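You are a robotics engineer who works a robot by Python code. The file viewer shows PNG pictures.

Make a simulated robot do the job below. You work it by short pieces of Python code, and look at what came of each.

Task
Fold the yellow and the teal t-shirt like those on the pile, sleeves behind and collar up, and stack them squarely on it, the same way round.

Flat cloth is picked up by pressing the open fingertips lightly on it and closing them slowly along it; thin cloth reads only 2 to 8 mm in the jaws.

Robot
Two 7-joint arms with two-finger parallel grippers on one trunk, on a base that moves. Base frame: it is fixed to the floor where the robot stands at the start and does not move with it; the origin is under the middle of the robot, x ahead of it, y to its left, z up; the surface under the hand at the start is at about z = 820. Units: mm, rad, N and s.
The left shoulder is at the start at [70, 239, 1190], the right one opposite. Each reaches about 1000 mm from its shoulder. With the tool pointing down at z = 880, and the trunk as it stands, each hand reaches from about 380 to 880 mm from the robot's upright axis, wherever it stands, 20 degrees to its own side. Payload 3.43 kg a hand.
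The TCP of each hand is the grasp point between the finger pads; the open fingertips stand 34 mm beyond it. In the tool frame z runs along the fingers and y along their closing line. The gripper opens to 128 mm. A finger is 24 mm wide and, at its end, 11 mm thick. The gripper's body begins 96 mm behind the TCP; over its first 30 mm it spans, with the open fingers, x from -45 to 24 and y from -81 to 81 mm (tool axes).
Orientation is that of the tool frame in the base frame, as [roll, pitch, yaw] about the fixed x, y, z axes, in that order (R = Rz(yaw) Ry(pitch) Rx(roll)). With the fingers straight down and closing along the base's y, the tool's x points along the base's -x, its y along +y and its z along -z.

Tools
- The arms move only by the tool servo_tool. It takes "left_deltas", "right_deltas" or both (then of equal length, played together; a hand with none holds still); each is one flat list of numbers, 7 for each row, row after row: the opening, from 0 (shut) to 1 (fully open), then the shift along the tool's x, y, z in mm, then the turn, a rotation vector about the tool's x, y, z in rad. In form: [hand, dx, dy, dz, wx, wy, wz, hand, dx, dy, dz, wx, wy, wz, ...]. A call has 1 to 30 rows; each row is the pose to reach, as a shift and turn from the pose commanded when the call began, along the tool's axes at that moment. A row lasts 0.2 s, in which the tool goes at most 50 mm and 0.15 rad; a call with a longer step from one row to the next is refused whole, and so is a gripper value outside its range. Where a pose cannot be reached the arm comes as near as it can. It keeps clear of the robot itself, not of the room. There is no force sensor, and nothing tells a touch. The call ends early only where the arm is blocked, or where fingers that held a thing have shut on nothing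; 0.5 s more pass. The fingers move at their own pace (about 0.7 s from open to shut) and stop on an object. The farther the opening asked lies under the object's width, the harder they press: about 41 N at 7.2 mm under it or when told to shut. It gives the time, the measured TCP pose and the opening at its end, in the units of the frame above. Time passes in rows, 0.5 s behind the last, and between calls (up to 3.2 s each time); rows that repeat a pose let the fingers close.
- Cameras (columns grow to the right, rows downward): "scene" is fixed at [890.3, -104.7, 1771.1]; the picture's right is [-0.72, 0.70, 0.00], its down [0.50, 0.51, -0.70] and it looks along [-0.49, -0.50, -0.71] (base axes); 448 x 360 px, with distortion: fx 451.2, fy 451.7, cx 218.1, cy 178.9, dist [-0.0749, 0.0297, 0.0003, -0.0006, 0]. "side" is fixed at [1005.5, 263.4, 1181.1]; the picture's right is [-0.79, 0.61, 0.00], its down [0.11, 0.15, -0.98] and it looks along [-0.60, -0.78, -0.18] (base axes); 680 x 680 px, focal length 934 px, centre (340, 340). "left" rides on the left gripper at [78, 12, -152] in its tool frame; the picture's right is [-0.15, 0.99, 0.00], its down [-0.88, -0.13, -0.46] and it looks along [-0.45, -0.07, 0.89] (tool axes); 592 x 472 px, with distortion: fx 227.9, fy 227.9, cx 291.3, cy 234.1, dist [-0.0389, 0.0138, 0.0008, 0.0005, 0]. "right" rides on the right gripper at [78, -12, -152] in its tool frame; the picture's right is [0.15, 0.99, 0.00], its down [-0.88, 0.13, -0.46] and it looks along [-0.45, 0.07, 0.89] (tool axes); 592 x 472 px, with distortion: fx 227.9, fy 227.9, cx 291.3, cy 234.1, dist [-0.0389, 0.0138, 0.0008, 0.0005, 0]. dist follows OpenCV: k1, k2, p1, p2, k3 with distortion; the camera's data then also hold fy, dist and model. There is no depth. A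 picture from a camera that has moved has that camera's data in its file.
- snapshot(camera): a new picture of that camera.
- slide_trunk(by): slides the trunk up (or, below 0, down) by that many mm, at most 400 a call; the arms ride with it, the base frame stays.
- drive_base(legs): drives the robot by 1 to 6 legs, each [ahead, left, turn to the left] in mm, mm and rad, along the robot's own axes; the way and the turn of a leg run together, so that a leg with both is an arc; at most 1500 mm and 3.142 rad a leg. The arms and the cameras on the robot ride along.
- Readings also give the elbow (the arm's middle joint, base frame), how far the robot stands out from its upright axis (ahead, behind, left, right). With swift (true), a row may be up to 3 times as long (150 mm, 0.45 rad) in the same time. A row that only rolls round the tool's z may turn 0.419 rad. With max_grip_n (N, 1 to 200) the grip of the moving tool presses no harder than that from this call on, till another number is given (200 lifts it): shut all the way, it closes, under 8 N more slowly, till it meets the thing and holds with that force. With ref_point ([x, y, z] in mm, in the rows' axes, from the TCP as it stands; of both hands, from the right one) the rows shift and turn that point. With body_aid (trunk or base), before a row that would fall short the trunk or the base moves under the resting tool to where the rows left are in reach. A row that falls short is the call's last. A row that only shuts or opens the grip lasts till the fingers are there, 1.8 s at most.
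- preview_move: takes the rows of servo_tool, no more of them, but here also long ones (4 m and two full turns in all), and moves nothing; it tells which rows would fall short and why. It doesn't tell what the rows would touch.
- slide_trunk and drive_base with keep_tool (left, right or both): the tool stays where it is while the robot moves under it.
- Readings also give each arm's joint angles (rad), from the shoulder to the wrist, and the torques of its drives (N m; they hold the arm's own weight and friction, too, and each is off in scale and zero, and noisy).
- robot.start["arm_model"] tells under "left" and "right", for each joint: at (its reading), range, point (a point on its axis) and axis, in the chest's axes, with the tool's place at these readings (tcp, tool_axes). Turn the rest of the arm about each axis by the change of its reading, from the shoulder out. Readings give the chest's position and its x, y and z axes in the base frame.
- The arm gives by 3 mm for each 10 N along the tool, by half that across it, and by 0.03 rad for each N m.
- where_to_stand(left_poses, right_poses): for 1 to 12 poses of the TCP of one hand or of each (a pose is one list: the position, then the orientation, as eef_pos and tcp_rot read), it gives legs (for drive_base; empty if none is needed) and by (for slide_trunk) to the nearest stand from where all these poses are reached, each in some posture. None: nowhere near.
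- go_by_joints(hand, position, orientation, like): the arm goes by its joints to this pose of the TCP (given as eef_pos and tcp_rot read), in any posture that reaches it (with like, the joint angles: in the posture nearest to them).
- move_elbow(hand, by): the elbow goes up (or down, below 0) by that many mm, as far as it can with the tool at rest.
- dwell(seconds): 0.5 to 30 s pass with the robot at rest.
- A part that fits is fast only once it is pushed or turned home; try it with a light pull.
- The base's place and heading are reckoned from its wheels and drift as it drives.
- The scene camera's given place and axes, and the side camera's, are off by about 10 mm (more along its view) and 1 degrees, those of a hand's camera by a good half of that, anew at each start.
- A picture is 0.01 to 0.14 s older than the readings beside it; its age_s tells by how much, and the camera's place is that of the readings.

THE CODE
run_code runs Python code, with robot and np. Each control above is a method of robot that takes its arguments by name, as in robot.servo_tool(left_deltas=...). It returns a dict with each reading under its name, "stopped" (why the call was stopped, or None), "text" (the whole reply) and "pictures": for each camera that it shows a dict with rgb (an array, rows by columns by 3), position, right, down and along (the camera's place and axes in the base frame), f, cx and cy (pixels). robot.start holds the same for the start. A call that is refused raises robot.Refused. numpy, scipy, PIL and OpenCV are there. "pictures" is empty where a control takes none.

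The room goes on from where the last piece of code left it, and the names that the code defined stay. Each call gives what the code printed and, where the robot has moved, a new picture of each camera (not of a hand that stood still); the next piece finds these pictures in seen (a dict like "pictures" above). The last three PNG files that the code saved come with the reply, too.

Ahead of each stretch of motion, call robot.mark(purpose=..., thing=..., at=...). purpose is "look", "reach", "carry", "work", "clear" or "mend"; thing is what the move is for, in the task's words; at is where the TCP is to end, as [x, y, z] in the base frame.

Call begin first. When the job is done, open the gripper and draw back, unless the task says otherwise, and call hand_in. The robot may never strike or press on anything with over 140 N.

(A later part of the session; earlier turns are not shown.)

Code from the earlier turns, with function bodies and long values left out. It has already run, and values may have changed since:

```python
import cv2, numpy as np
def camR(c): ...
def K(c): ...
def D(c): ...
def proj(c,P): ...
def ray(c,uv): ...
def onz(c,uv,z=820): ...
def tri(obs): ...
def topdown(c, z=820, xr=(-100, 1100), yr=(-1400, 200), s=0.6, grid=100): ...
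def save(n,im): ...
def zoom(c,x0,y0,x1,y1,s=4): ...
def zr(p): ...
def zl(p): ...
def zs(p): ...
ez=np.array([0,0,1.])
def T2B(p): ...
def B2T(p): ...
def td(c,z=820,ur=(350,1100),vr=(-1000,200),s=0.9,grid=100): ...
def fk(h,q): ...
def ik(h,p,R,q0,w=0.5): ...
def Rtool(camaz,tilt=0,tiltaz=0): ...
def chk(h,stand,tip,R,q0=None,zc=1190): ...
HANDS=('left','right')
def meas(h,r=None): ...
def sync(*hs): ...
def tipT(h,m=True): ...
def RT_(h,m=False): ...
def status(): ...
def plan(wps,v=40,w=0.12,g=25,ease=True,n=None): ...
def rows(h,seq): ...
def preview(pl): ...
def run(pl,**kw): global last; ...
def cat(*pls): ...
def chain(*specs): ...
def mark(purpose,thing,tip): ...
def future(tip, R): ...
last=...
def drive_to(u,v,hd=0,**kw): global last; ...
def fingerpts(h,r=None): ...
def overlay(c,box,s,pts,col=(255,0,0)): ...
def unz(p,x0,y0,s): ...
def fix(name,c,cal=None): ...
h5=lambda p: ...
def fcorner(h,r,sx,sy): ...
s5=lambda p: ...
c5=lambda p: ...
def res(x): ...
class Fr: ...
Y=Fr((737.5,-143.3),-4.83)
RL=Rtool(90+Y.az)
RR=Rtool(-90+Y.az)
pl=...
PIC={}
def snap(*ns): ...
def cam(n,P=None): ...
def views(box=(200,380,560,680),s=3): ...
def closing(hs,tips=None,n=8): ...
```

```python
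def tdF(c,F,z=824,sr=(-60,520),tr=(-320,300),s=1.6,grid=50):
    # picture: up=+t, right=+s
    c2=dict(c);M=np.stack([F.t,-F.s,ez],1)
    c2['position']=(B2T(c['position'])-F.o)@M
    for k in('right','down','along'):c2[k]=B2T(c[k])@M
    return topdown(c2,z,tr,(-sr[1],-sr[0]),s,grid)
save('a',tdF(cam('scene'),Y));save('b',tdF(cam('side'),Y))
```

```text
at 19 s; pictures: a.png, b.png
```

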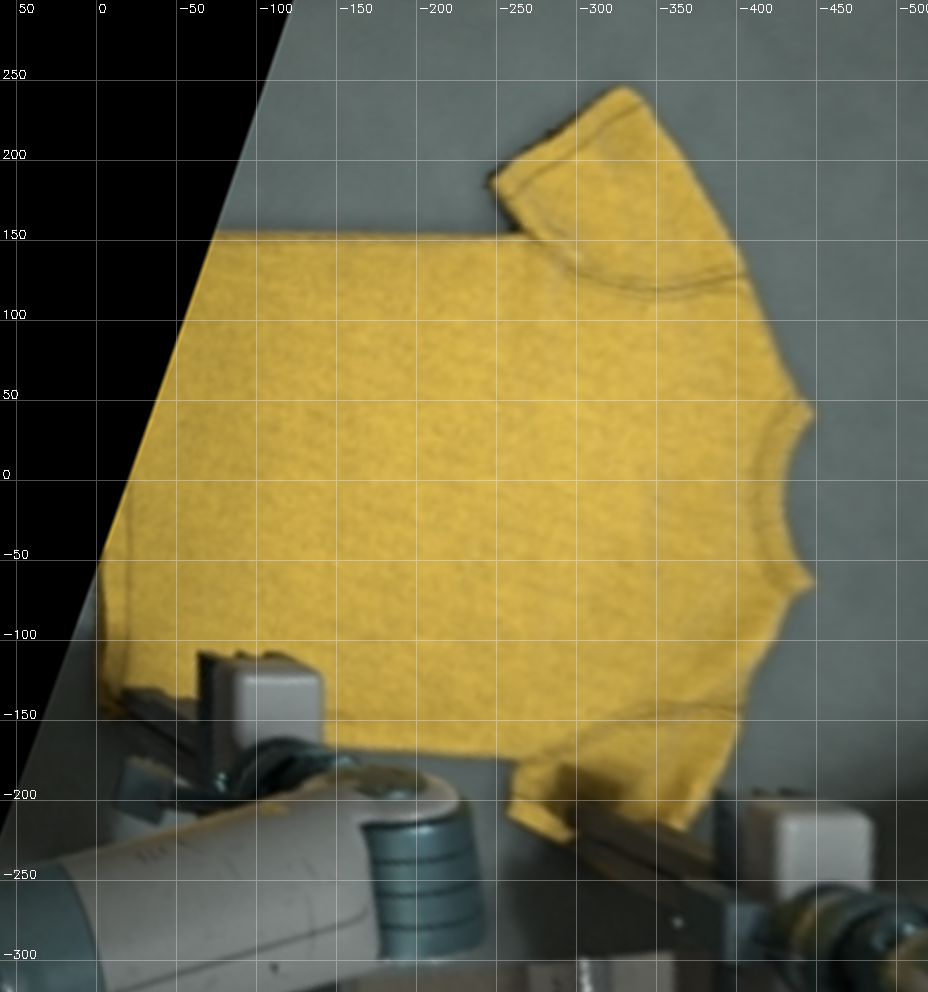

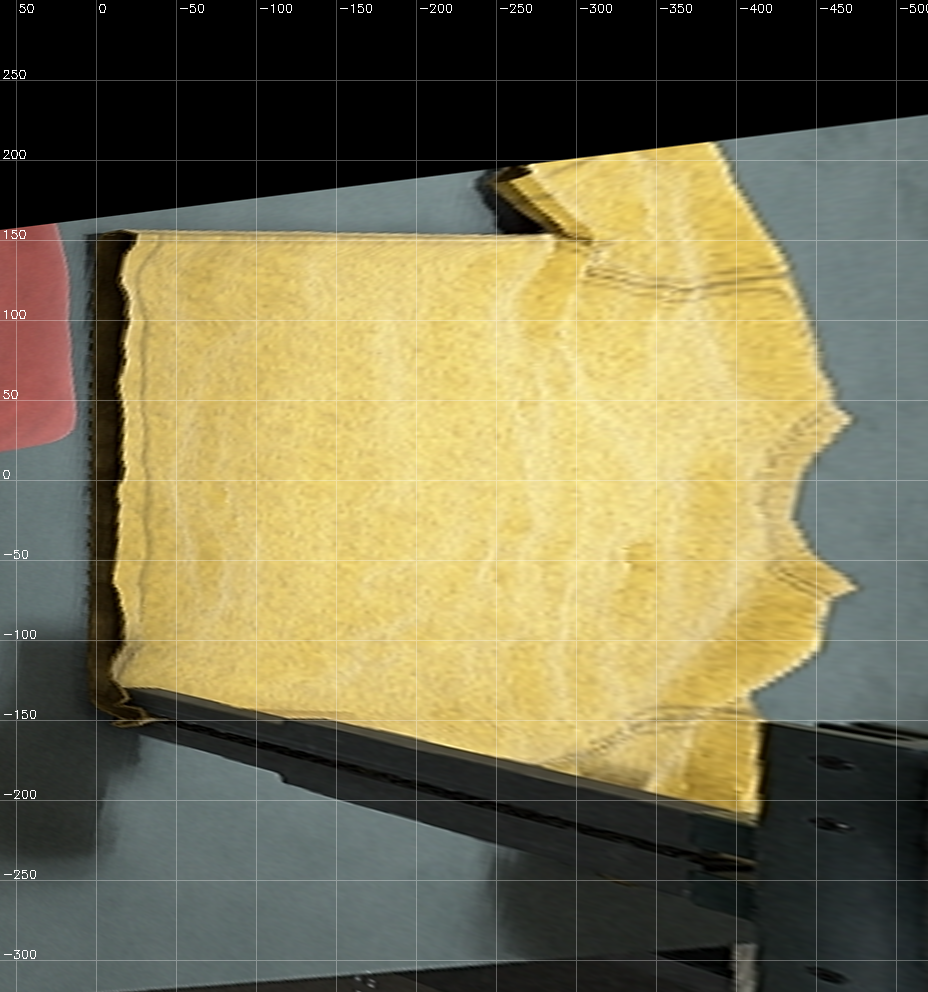

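```python
def arc(F,ss,t0,t1,z0,z1,hgt,camaz,tilt,N=14,ss1=None,k0=0,k1=None):
    o=[];d=np.sign(t1-t0);ss1=ss if ss1 is None else ss1
    for k in range(1,N+1):
        a=np.pi*k/N;f=(1-np.cos(a))/2
        o.append((F(ss+(ss1-ss)*f,t0+(t1-t0)*f,z0+(z1-z0)*k/N+hgt*np.sin(a)),Rtool(camaz+F.az,tilt*k/N,F.az+(180 if d>0 else 0)),0))
    return o[k0:k1]
aL=arc(Y,28,-145,-53,823,835,34,90,40);aR=arc(Y,305,-217,19,823,835,88,-90,33)
preview(plan({'left':aL,'right':aR},v=25))
mark('work','yellow t-shirt',aR[-1][0])
run(plan({'left':aL[:8],'right':aR[:8]},v=25));status();views((100,330,500,660),2.5)
```

```text
15 rows; every row is in reach
left tip [ 646.4 -162.9  863.6] cmd [ 646.7 -163.7  863. ] w 3.0 z [-0.38  0.03 -0.92] x [0.08 1.   0.  ] elb [ 568.  105. 1199.] 
    q [1.602, 0.48, -1.836, 1.597, 1.922, -1.536, -0.595] tq [37.73, 0.47, 10.37, -2.98, 0.33, -0.08, -0.24]
right tip [ 638.9 -441.6  916.4] cmd [ 639.3 -441.1  915.7] w 2.5 z [-0.32  0.03 -0.95] x [-0.09 -1.    0.  ] elb [ 558. -727. 1281.] 
    q [1.831, 0.508, -2.012, 1.73, 2.065, -1.353, -0.424] tq [25.42, -1.63, 9.77, -1.58, 0.36, -0.2, -0.05]
t 21.9 stopped None chest [ 112. -308. 1195.]
at 22 s; pictures: scene, right, left, side, a.png, b.png
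```

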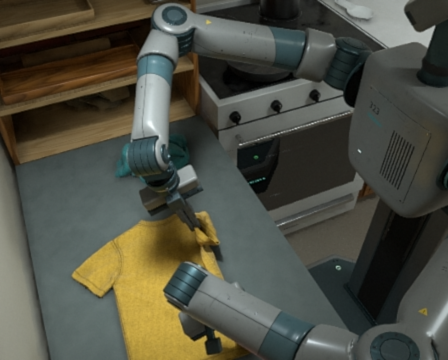

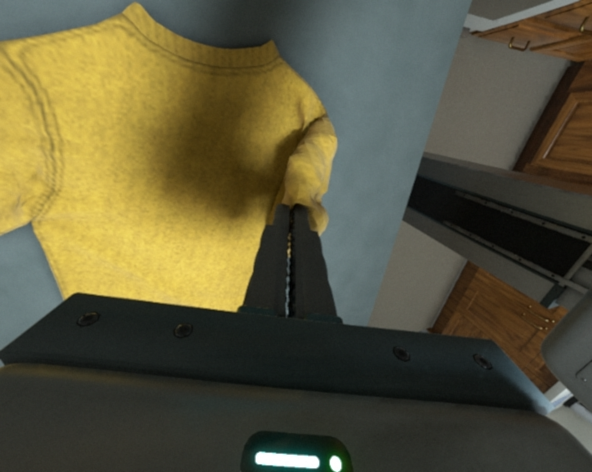

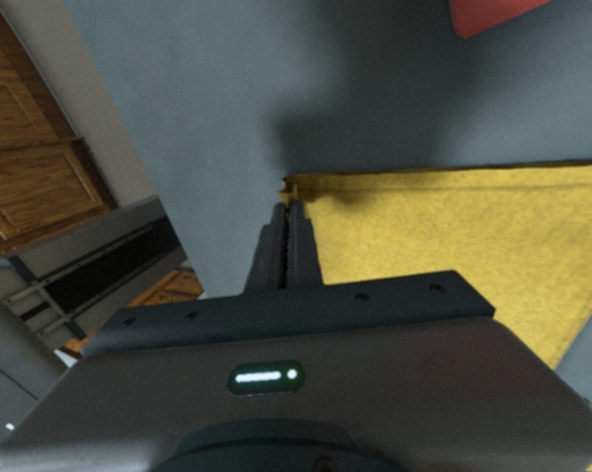

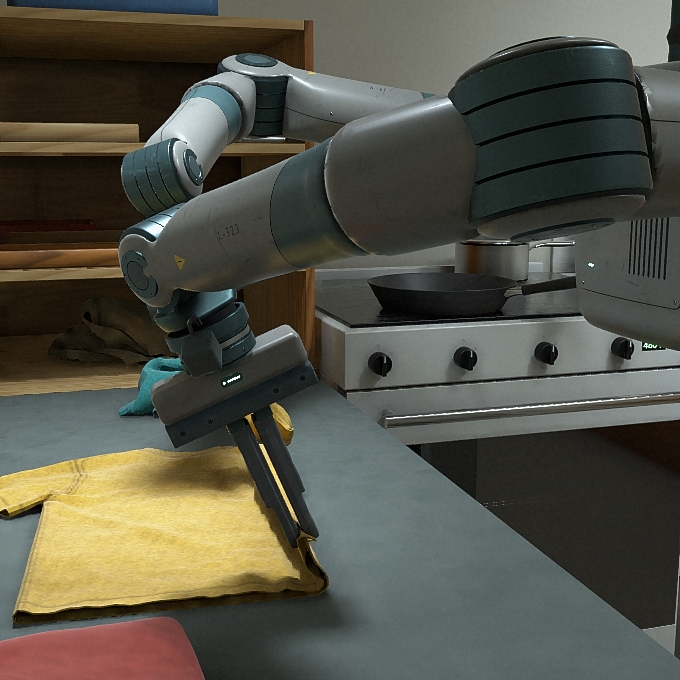

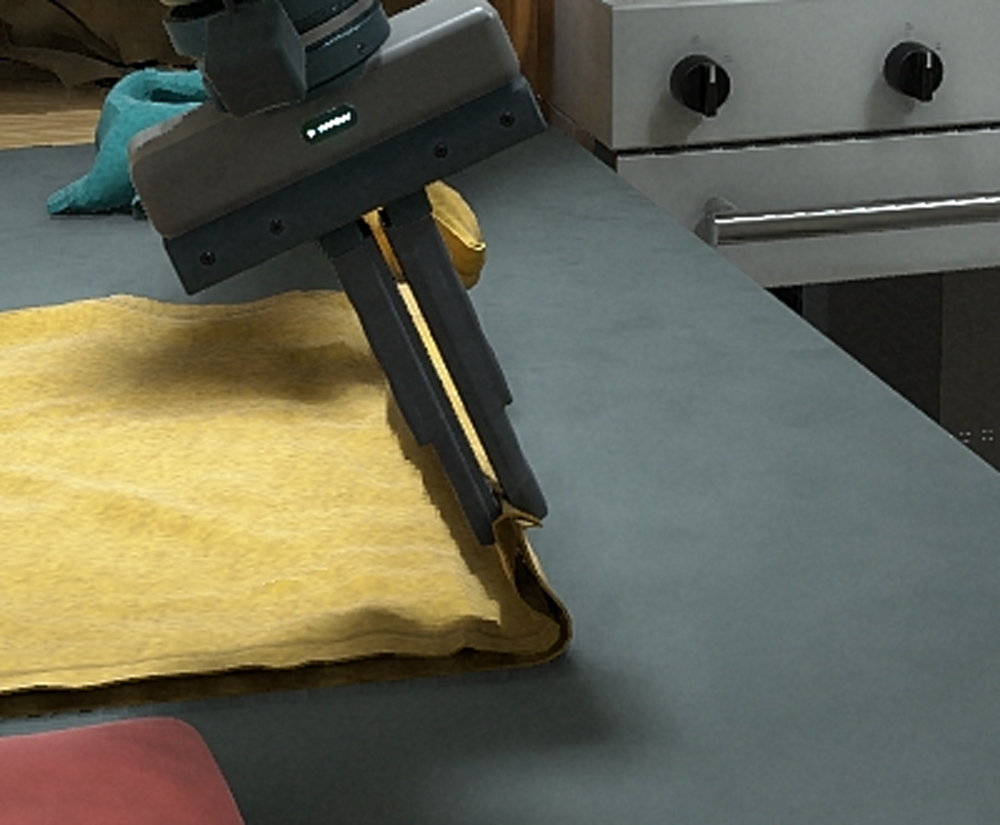

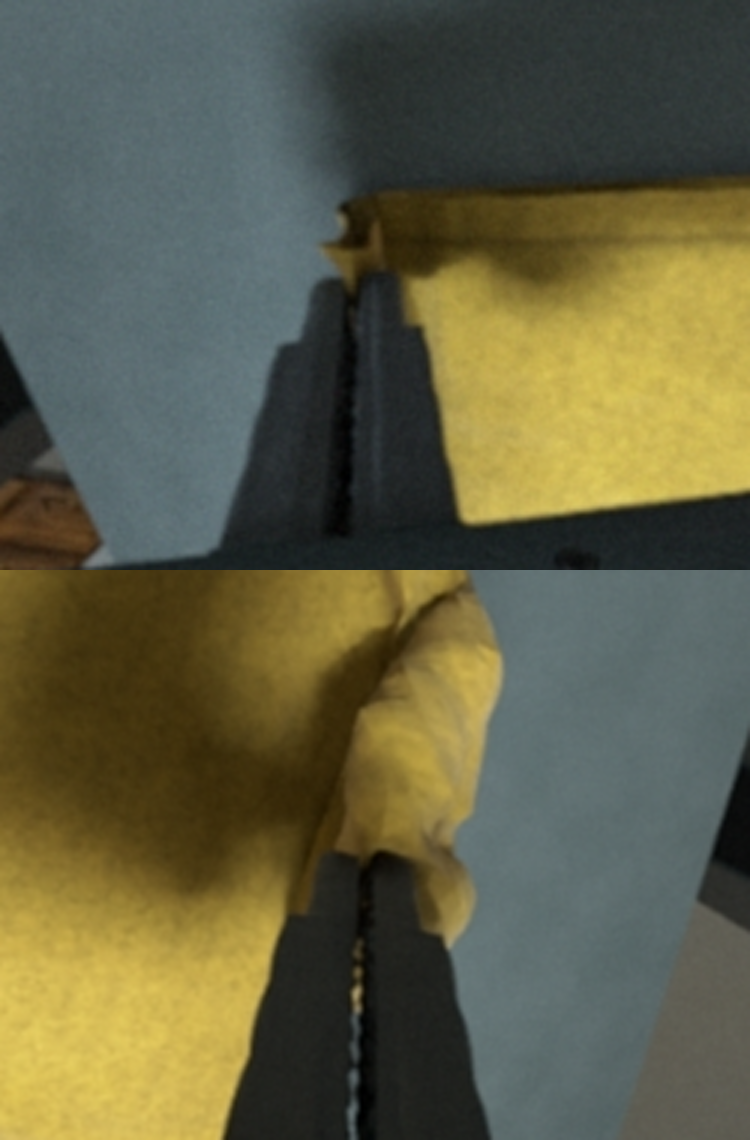

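```python
run(plan({'left':aL[8:],'right':aR[8:]},v=25));status();views((50,380,450,680),2.5)
save('c',np.hstack([tdF(cam('left'),Y,828,(-60,260),(-200,200)),tdF(cam('right'),Y,828,(200,520),(-200,200))]))
```

```text
left tip [ 682.  -166.3  835.3] cmd [ 682.3 -166.7  835. ] w 3.0 z [-0.64  0.05 -0.77] x [ 0.08  1.   -0.  ] elb [ 594.   18. 1144.] 
    q [1.471, 0.267, -1.84, 1.031, 2.065, -1.82, -0.906] tq [41.82, 0.47, 8.91, -2.73, 0.29, -0.55, -0.23]
right tip [ 730.1 -448.4  835.2] cmd [ 730.8 -448.8  835. ] w 2.5 z [-0.54  0.05 -0.84] x [-0.09 -1.   -0.  ] elb [ 599. -630. 1175.] 
    q [1.555, 0.272, -1.99, 0.962, 2.185, -1.653, -0.88] tq [30.56, -0.07, 6.0, -2.15, 0.25, -0.5, -0.08]
t 24.1 stopped None chest [ 113. -308. 1194.]
at 24 s; pictures: scene, right, left, side, a.png, b.png, c.png
```

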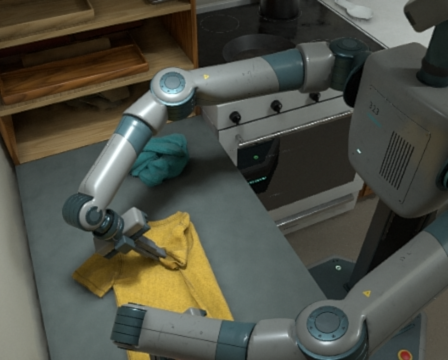

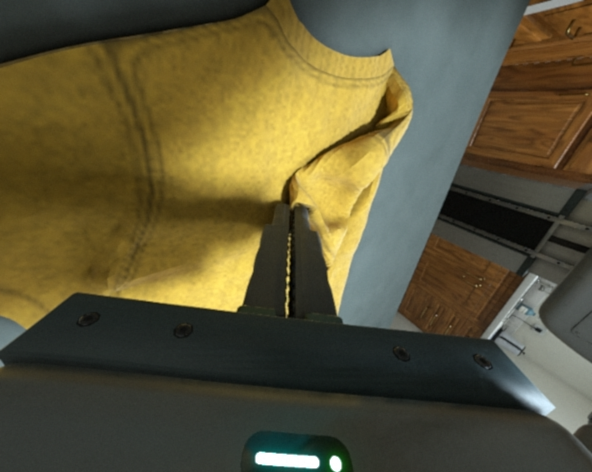

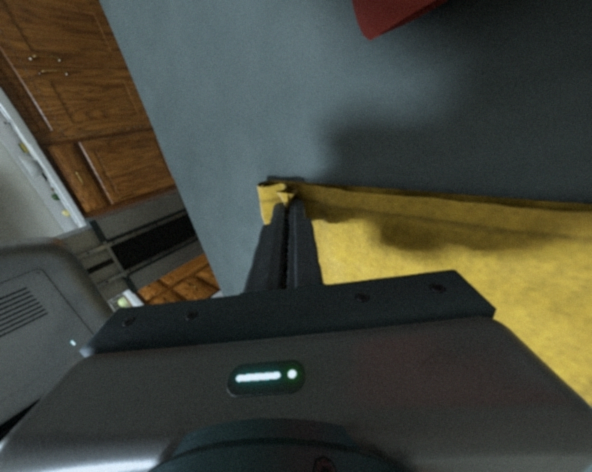

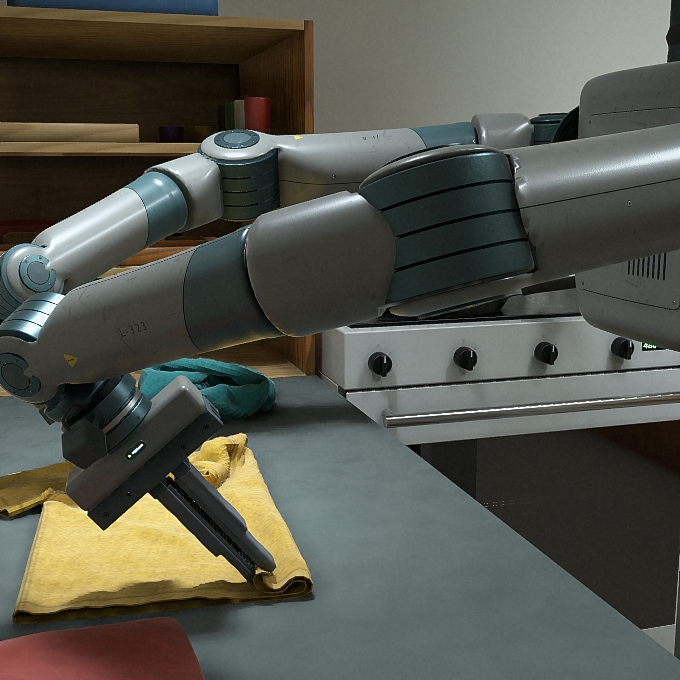

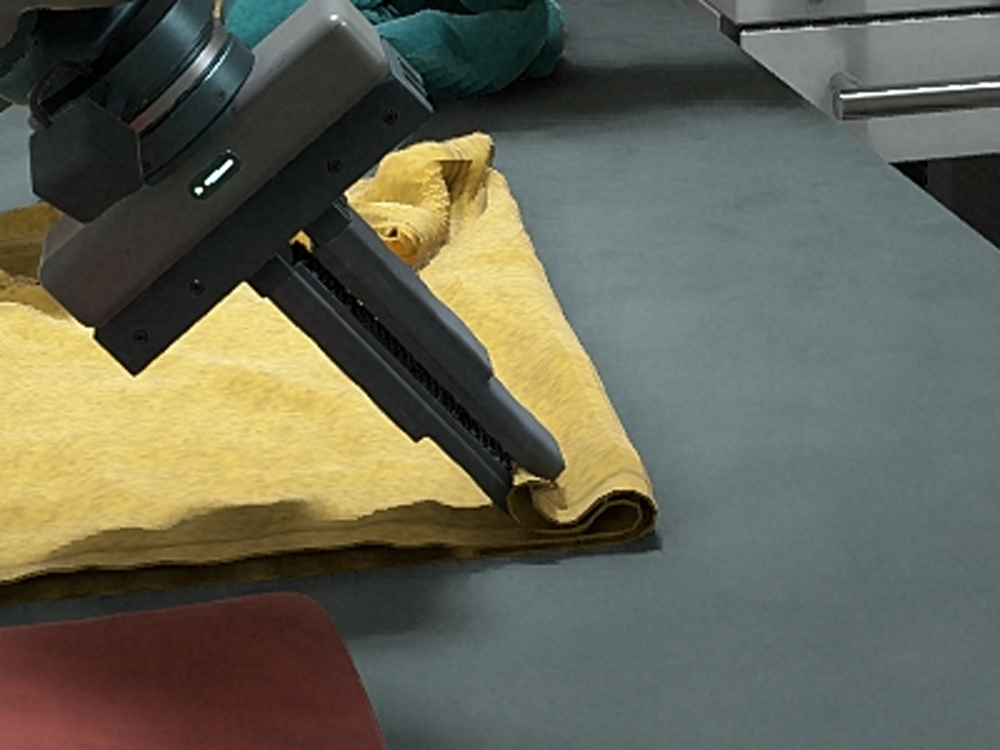

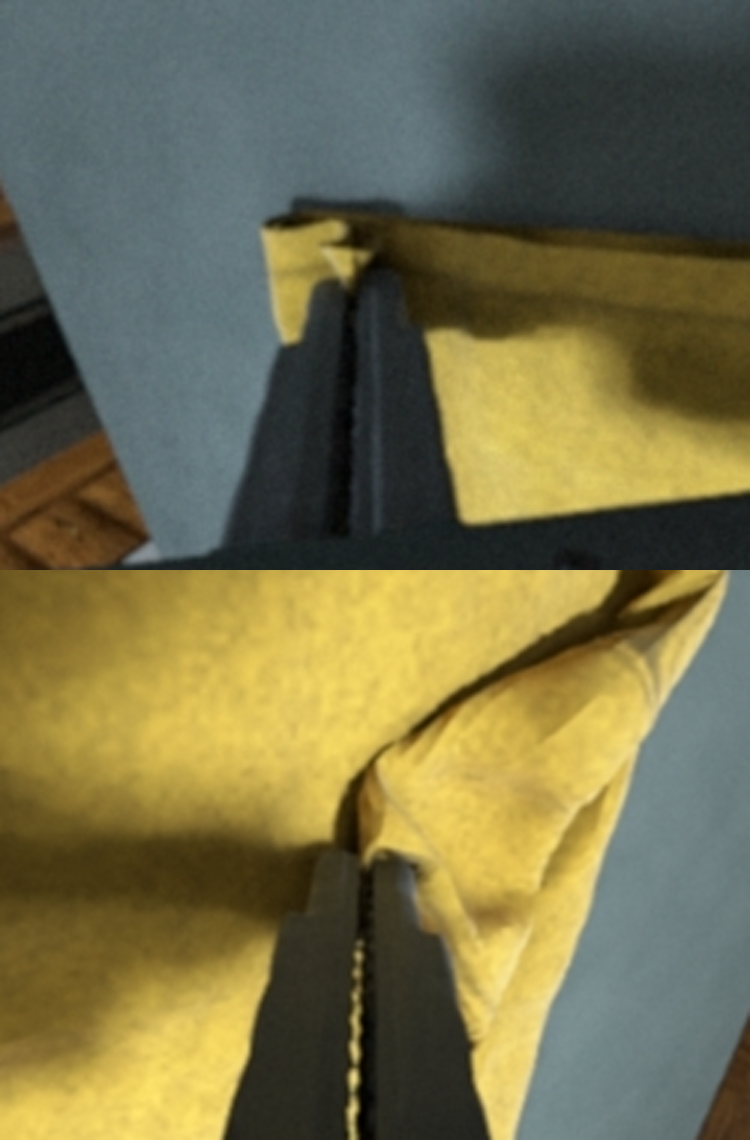

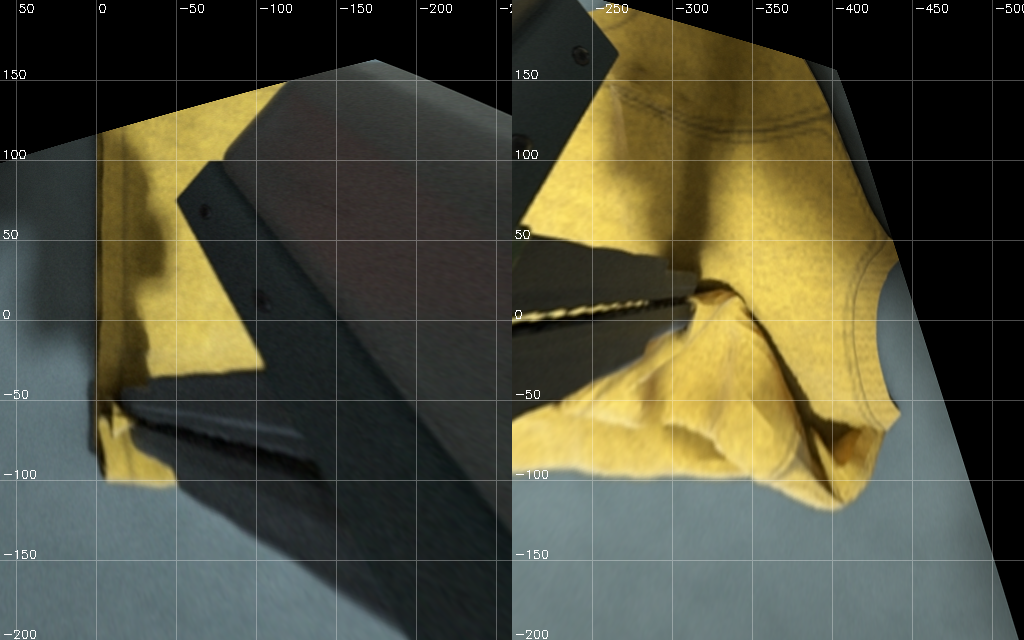

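```python
RL40=aL[-1][1];RR33=aR[-1][1]
pl=chain(({'left':[(Y(28,-51,835),None,0)],'right':[(Y(305,33,835),None,0)]},dict(n=2)))
run(pl)
mark('clear','yellow t-shirt',Y(305,120,900))
pl=chain(({'left':[(Y(28,-47,839),None,20)],'right':[(Y(305,37,839),None,20)]},dict(n=2)),
 ({'left':[(Y(28,-25,850),None,26),(Y(28,30,890),Rtool(90+Y.az,22,180+Y.az),36),(Y(28,125,915),RL,44)],
   'right':[(Y(305,60,850),Rtool(-90+Y.az,27,180+Y.az),26),(Y(305,110,890),Rtool(-90+Y.az,12,180+Y.az),36),(Y(305,170,915),Rtool(-90+Y.az,5,Y.az),44)]},dict(v=35)))
preview(pl);run(pl);status();views((0,380,400,680),2.5)
save('c',np.hstack([tdF(cam('left'),Y,826,(-60,260),(-200,280)),tdF(cam('right'),Y,826,(200,520),(-200,280))]))
```

```text
10 rows; every row is in reach
left tip [ 859.8 -181.3  915.6] cmd [ 859.7 -181.7  915. ] w 43.0 z [-0.  0. -1.] x [0.08 1.   0.  ] elb [ 592.   28. 1233.] 
    q [1.681, 0.293, -1.824, 1.1, 1.761, -1.422, -0.88] tq [42.99, 2.02, 9.17, -3.07, -0.46, 0.39, -0.36]
right tip [ 881.3 -461.3  915. ] cmd [ 881.2 -461.5  915. ] w 44.5 z [ 0.09 -0.01 -1.  ] x [-0.08 -1.    0.  ] elb [ 587. -655. 1269.] 
    q [1.784, 0.328, -2.046, 1.154, 1.859, -1.232, -0.733] tq [30.83, -0.04, 7.99, -3.12, -0.2, 0.13, -0.06]
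t 27.6 stopped None chest [ 113. -308. 1195.]
at 28 s; pictures: scene, right, left, side, a.png, b.png, c.png
```

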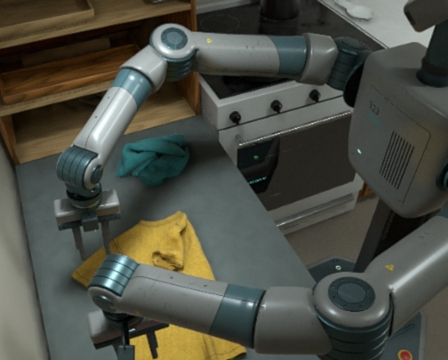

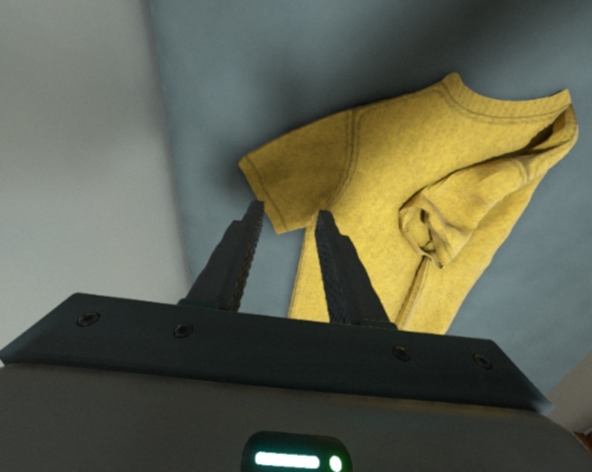

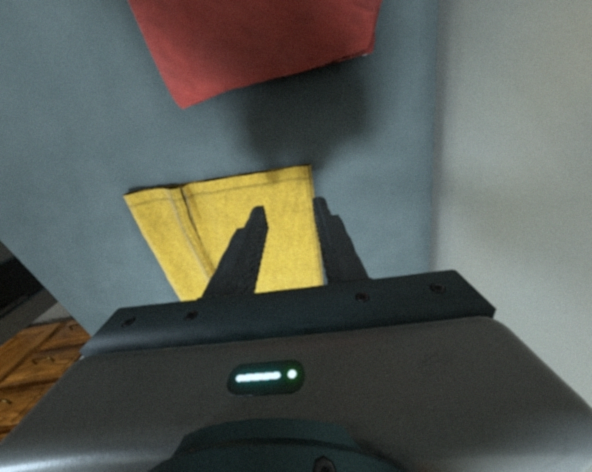

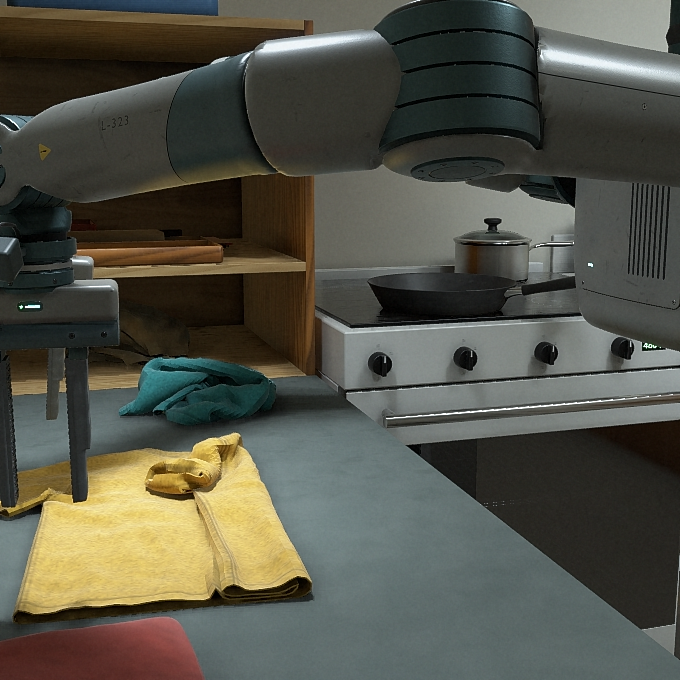

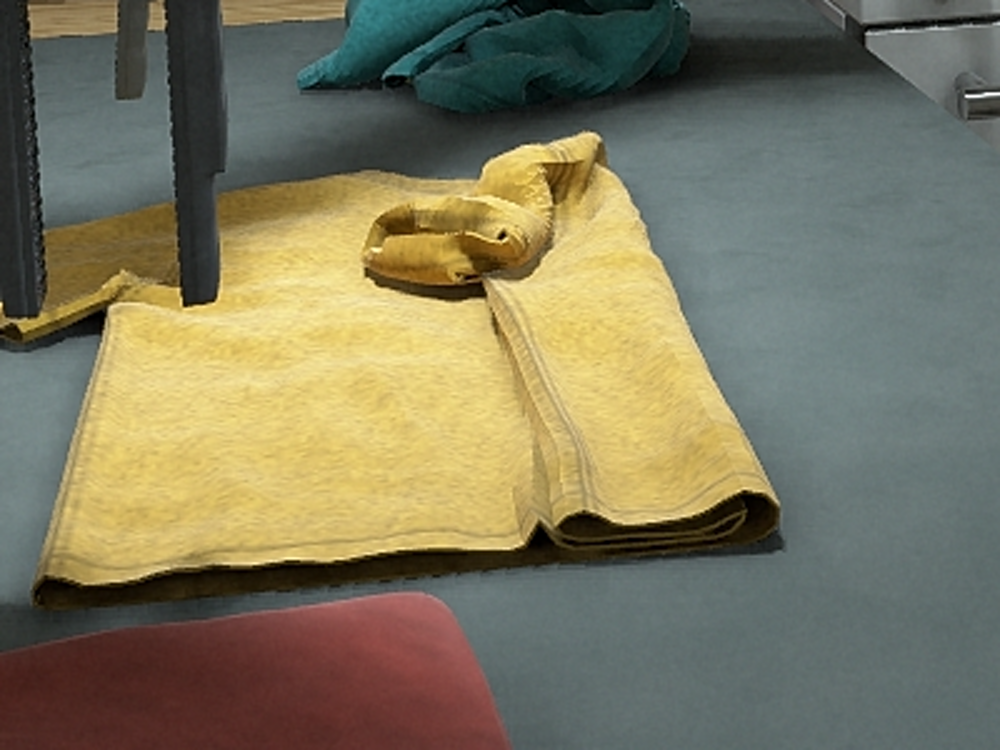

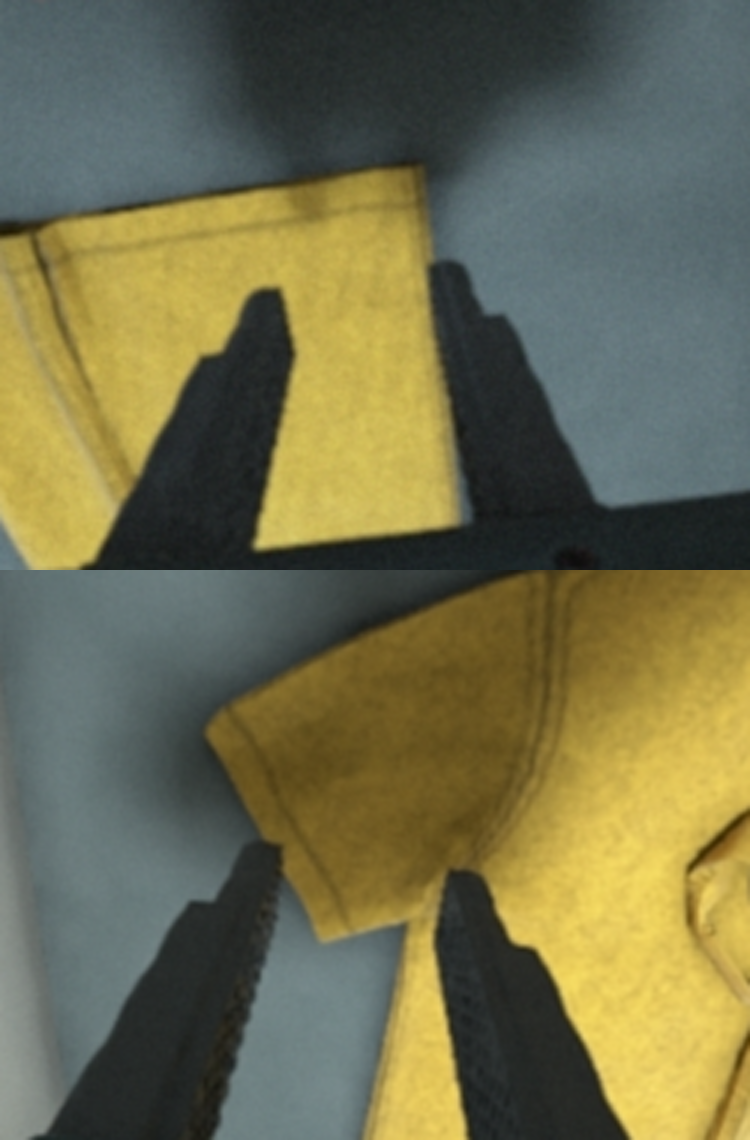

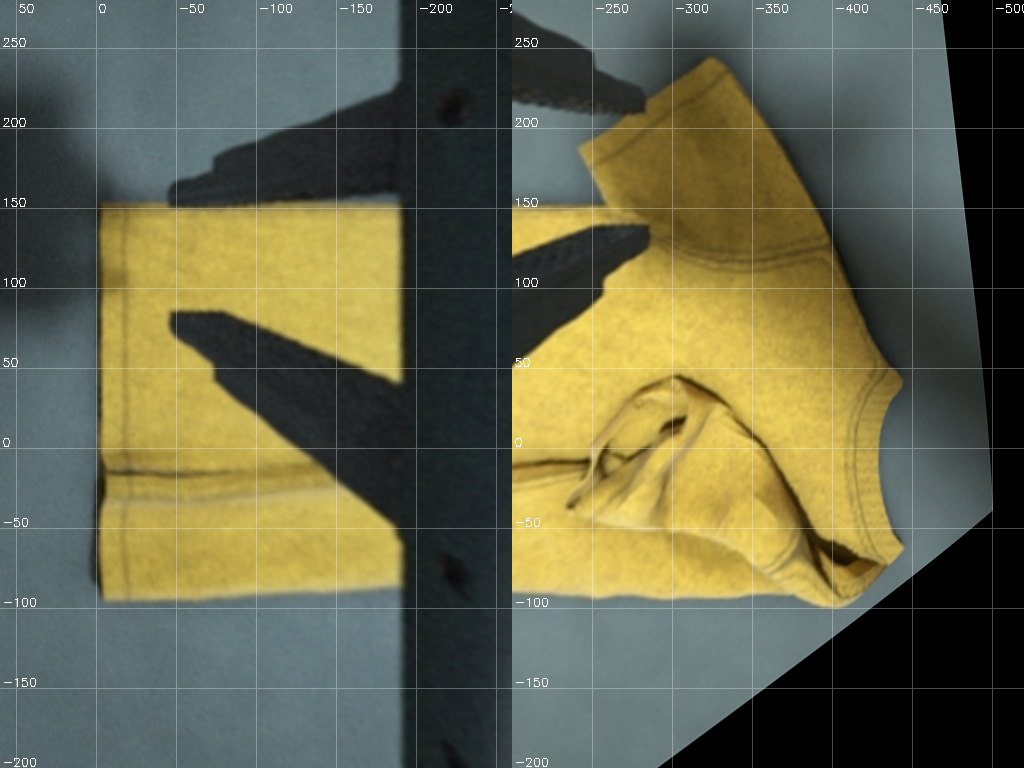

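```python
save('a',zoom(PIC['right'],380,70,592,290,5));save('b',zoom(PIC['side'],130,420,280,520,8));save('c',zoom(PIC['scene'],120,195,230,290,9))
```

```text
at 28 s; pictures: a.png, b.png, c.png
```

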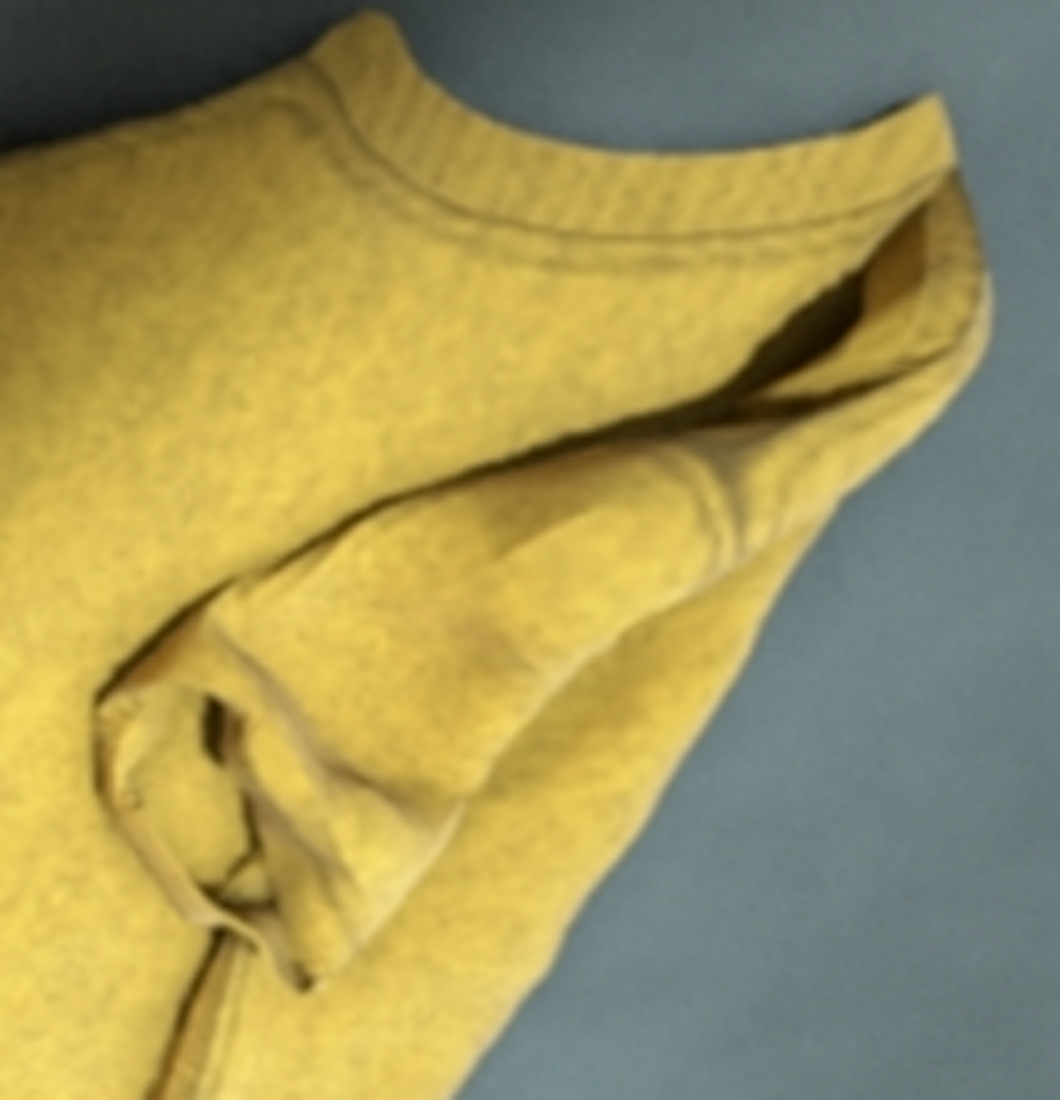

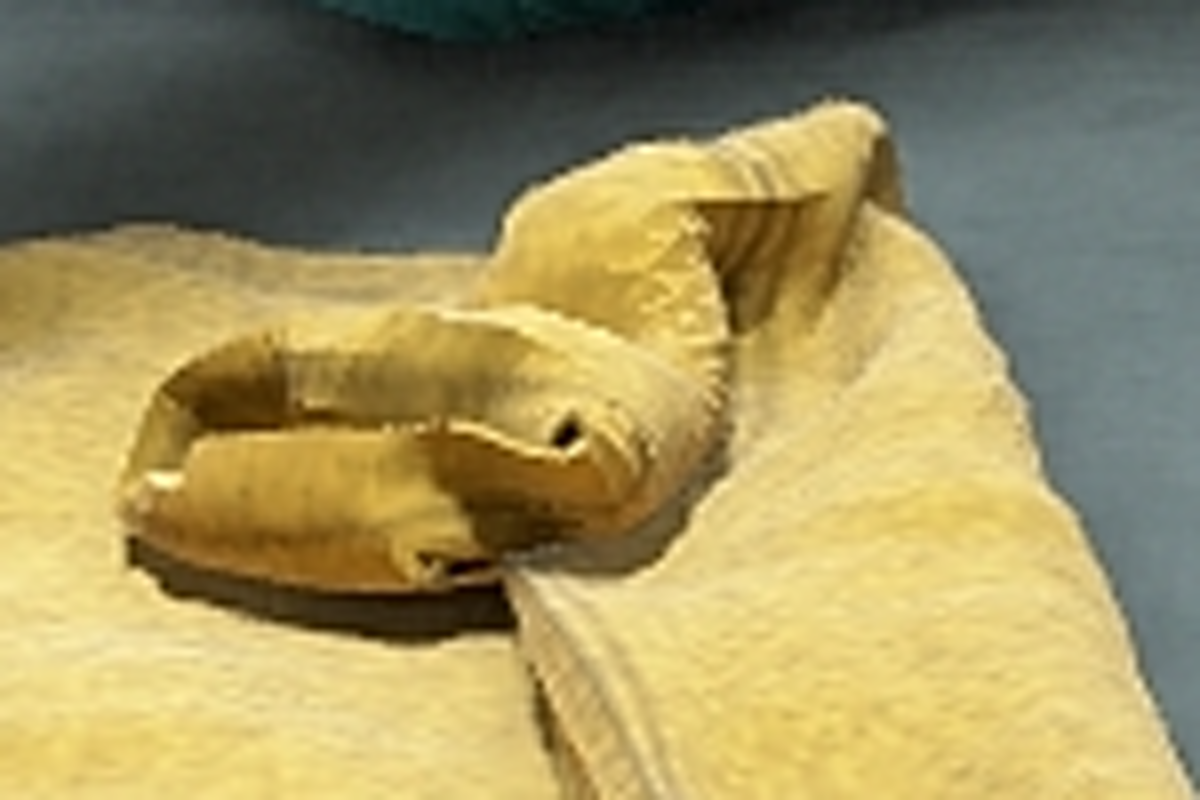

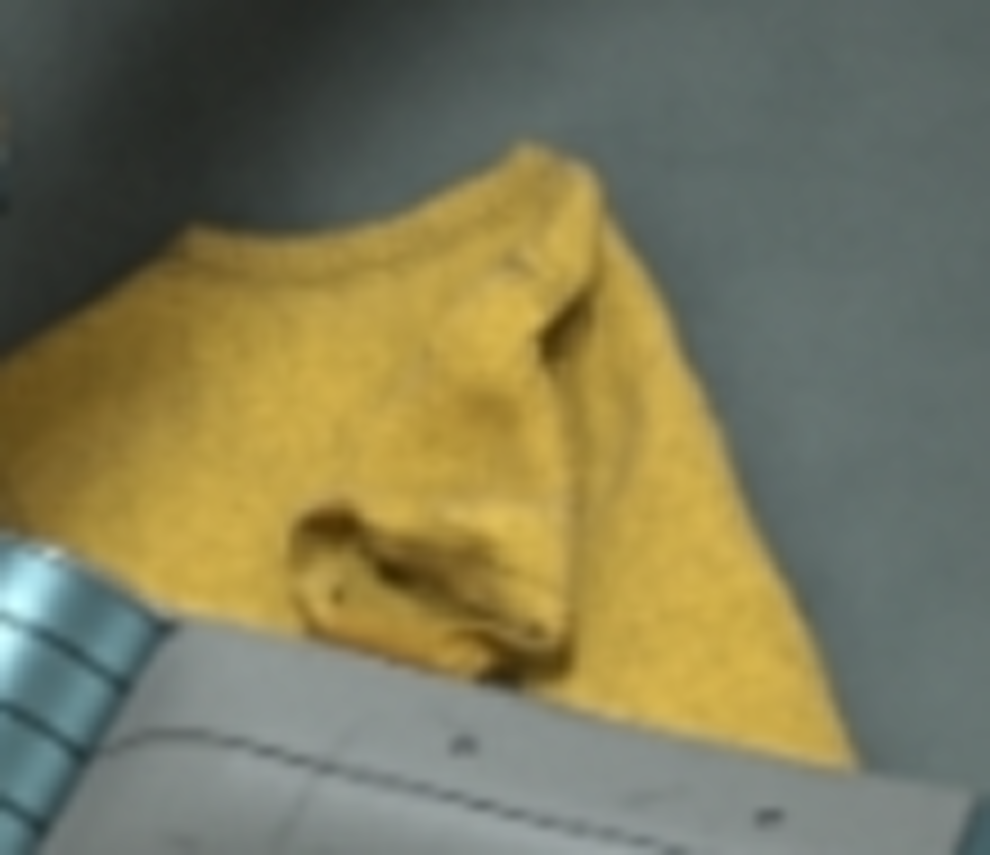

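```python
def triY(obs,F=None):
    p,e=tri([(cam(n),uv) for n,uv in obs]);p=B2T(p)
    print(p.round(1),'' if F is None else F.inv(p).round(1),np.round(e,1));return p
za=lambda p:unz(p,380,70,5);zb=lambda p:unz(p,130,420,8);zc=lambda p:unz(p,120,195,9)
triY([('right',za((308,985))),('side',zb((585,440))),('scene',zc((555,640)))],Y)
triY([('right',za((97,700))),('side',zb((165,385))),('scene',zc((295,530)))],Y)
triY([('right',za((240,925))),('side',zb((445,425)))],Y)
triY([('right',za((985,330))),('side',zb((860,110))),('scene',zc((595,185)))],Y)
triY([('right',za((690,450))),('side',zb((715,160)))],Y)
triY([('right',za((215,610))),('side',zb((410,310))),('scene',zc((350,510)))],Y)
```

```text
[ 699.3 -390.7  852.6] [249.7 -17.2] [0.8 0.8 1.2]
[ 754.6 -455.5  844.5] [309.7  43.4] [9.  5.7 3.7]
[ 717.7 -405.1  851.9] [262.6   2.3] [1.6 1.6]
[ 630.6 -540.5  850.4] [404.8 -73.1] [2.2 1.9 3.5]
[ 662.2 -518.6  849.8] [380.3 -43.5] [4.7 4.7]
[ 728.1 -471.1  837.9] [327.4  18.3] [12.7 19.2  8.5]
at 28 s; pictures: none, as the robot has not moved
```

```python
mark('mend','yellow t-shirt sleeve',Y(256,-16,840))
pl=plan({'right':[(Y(262,10,890),RR,36),(Y(256,-16,872),RR,36),(Y(256,-16,840),RR,36)]},v=35)
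run(pl);status();views((100,400,340,560),4)
```

```text
left tip [ 860.2 -180.8  915.2] cmd [ 859.7 -181.7  915. ] w 43.0 z [-0.  0. -1.] x [0.08 1.   0.  ] elb [ 592.   28. 1232.] 
    q [1.679, 0.293, -1.824, 1.096, 1.761, -1.422, -0.883] tq [43.59, 1.1, 9.25, -3.55, -0.16, 0.35, -0.34]
right tip [ 699.6 -397.7  839.4] cmd [ 700. -397.  840.] w 35.5 z [-0. -0. -1.] x [-0.09 -1.    0.  ] elb [ 581. -673. 1274.] 
    q [1.806, 0.367, -2.145, 1.758, 1.716, -1.059, -0.19] tq [26.04, -0.34, 8.54, -1.37, -0.1, 0.09, -0.13]
t 29.7 stopped None chest [ 113. -308. 1195.]
at 30 s; pictures: scene, right, side, a.png, b.png
```

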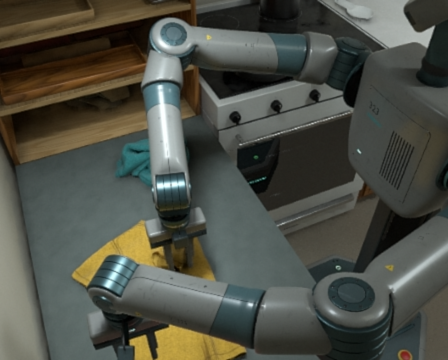

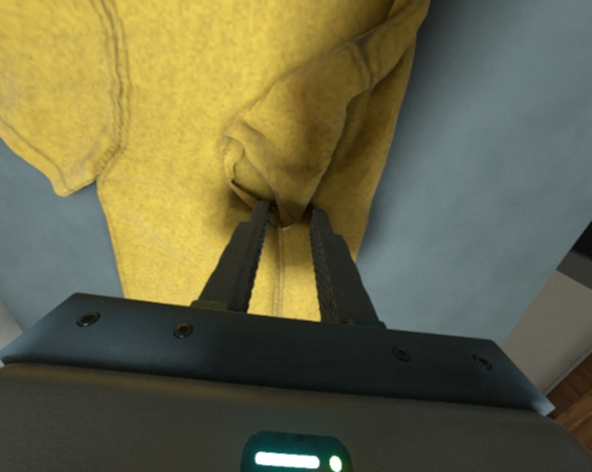

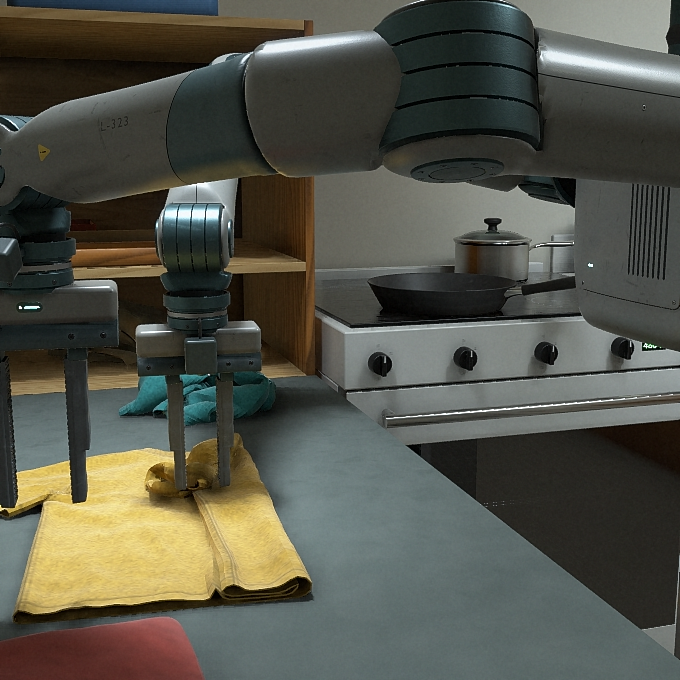

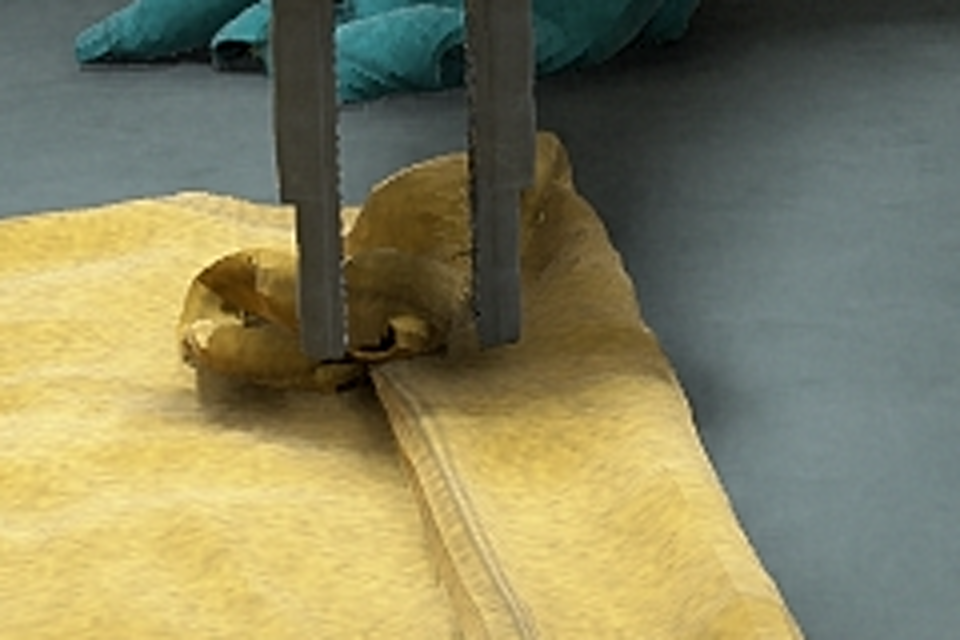

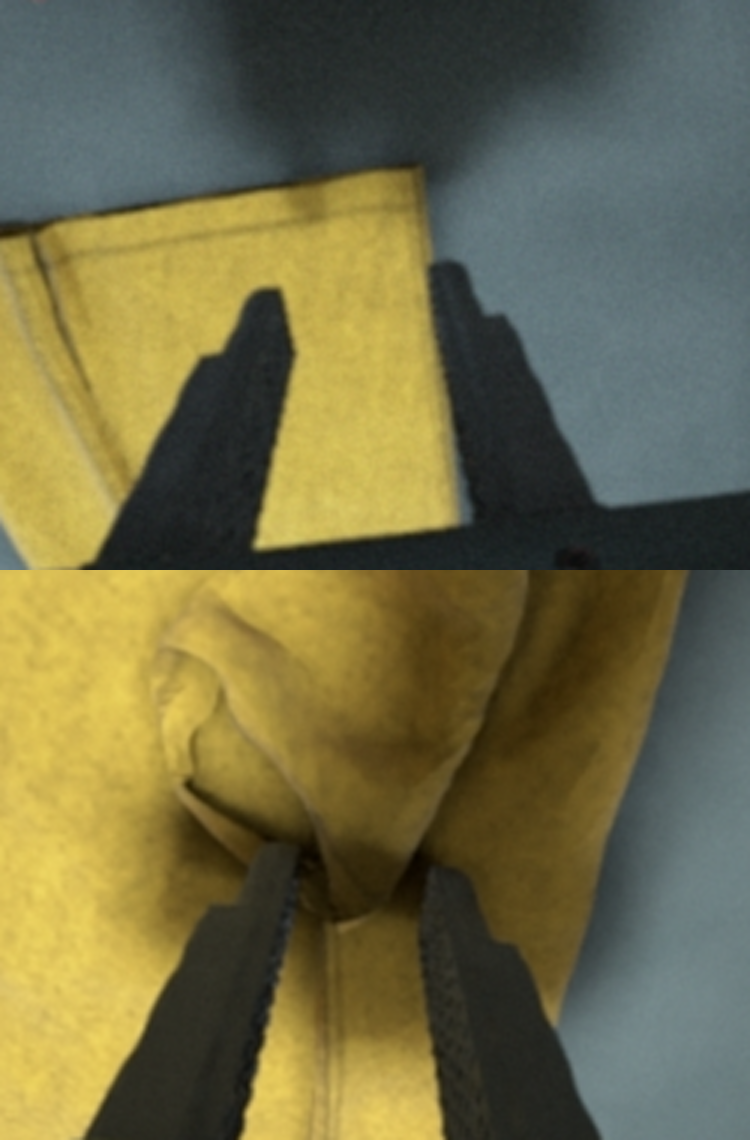

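```python
pl=chain(({'right':[(Y(258,-17,836),None,30)]},dict(n=1)),({'right':[(None,None,0)]},dict(n=4,ease=False)),({'right':[(None,None,0)]},dict(n=1)))
run(pl);print(last['right_gripper_width'])
if last['right_gripper_width']>0.8:
    run(plan({'right':[(Y(266,-8,858),None,0),(Y(300,32,862),Rtool(-90+Y.az,15,180+Y.az),0)]},v=20))
status();views((100,400,340,560),4)
```

```text
2.2
left tip [ 860.  -180.9  915.5] cmd [ 859.7 -181.7  915. ] w 43.0 z [-0.  0. -1.] x [0.08 1.   0.  ] elb [ 592.   28. 1233.] 
    q [1.681, 0.293, -1.822, 1.098, 1.761, -1.424, -0.881] tq [43.08, 1.74, 8.78, -2.25, -0.14, 0.37, -0.29]
right tip [ 743.8 -445.3  862.4] cmd [ 744.1 -444.9  862. ] w 2.2 z [-0.26  0.02 -0.97] x [-0.09 -1.    0.  ] elb [ 585. -677. 1245.] 
    q [1.731, 0.38, -2.063, 1.354, 2.042, -1.34, -0.656] tq [29.08, -1.07, 7.38, -2.17, 0.09, -0.19, -0.03]
t 33.6 stopped None chest [ 113. -308. 1194.]
at 34 s; pictures: scene, right, side, a.png, b.png
```

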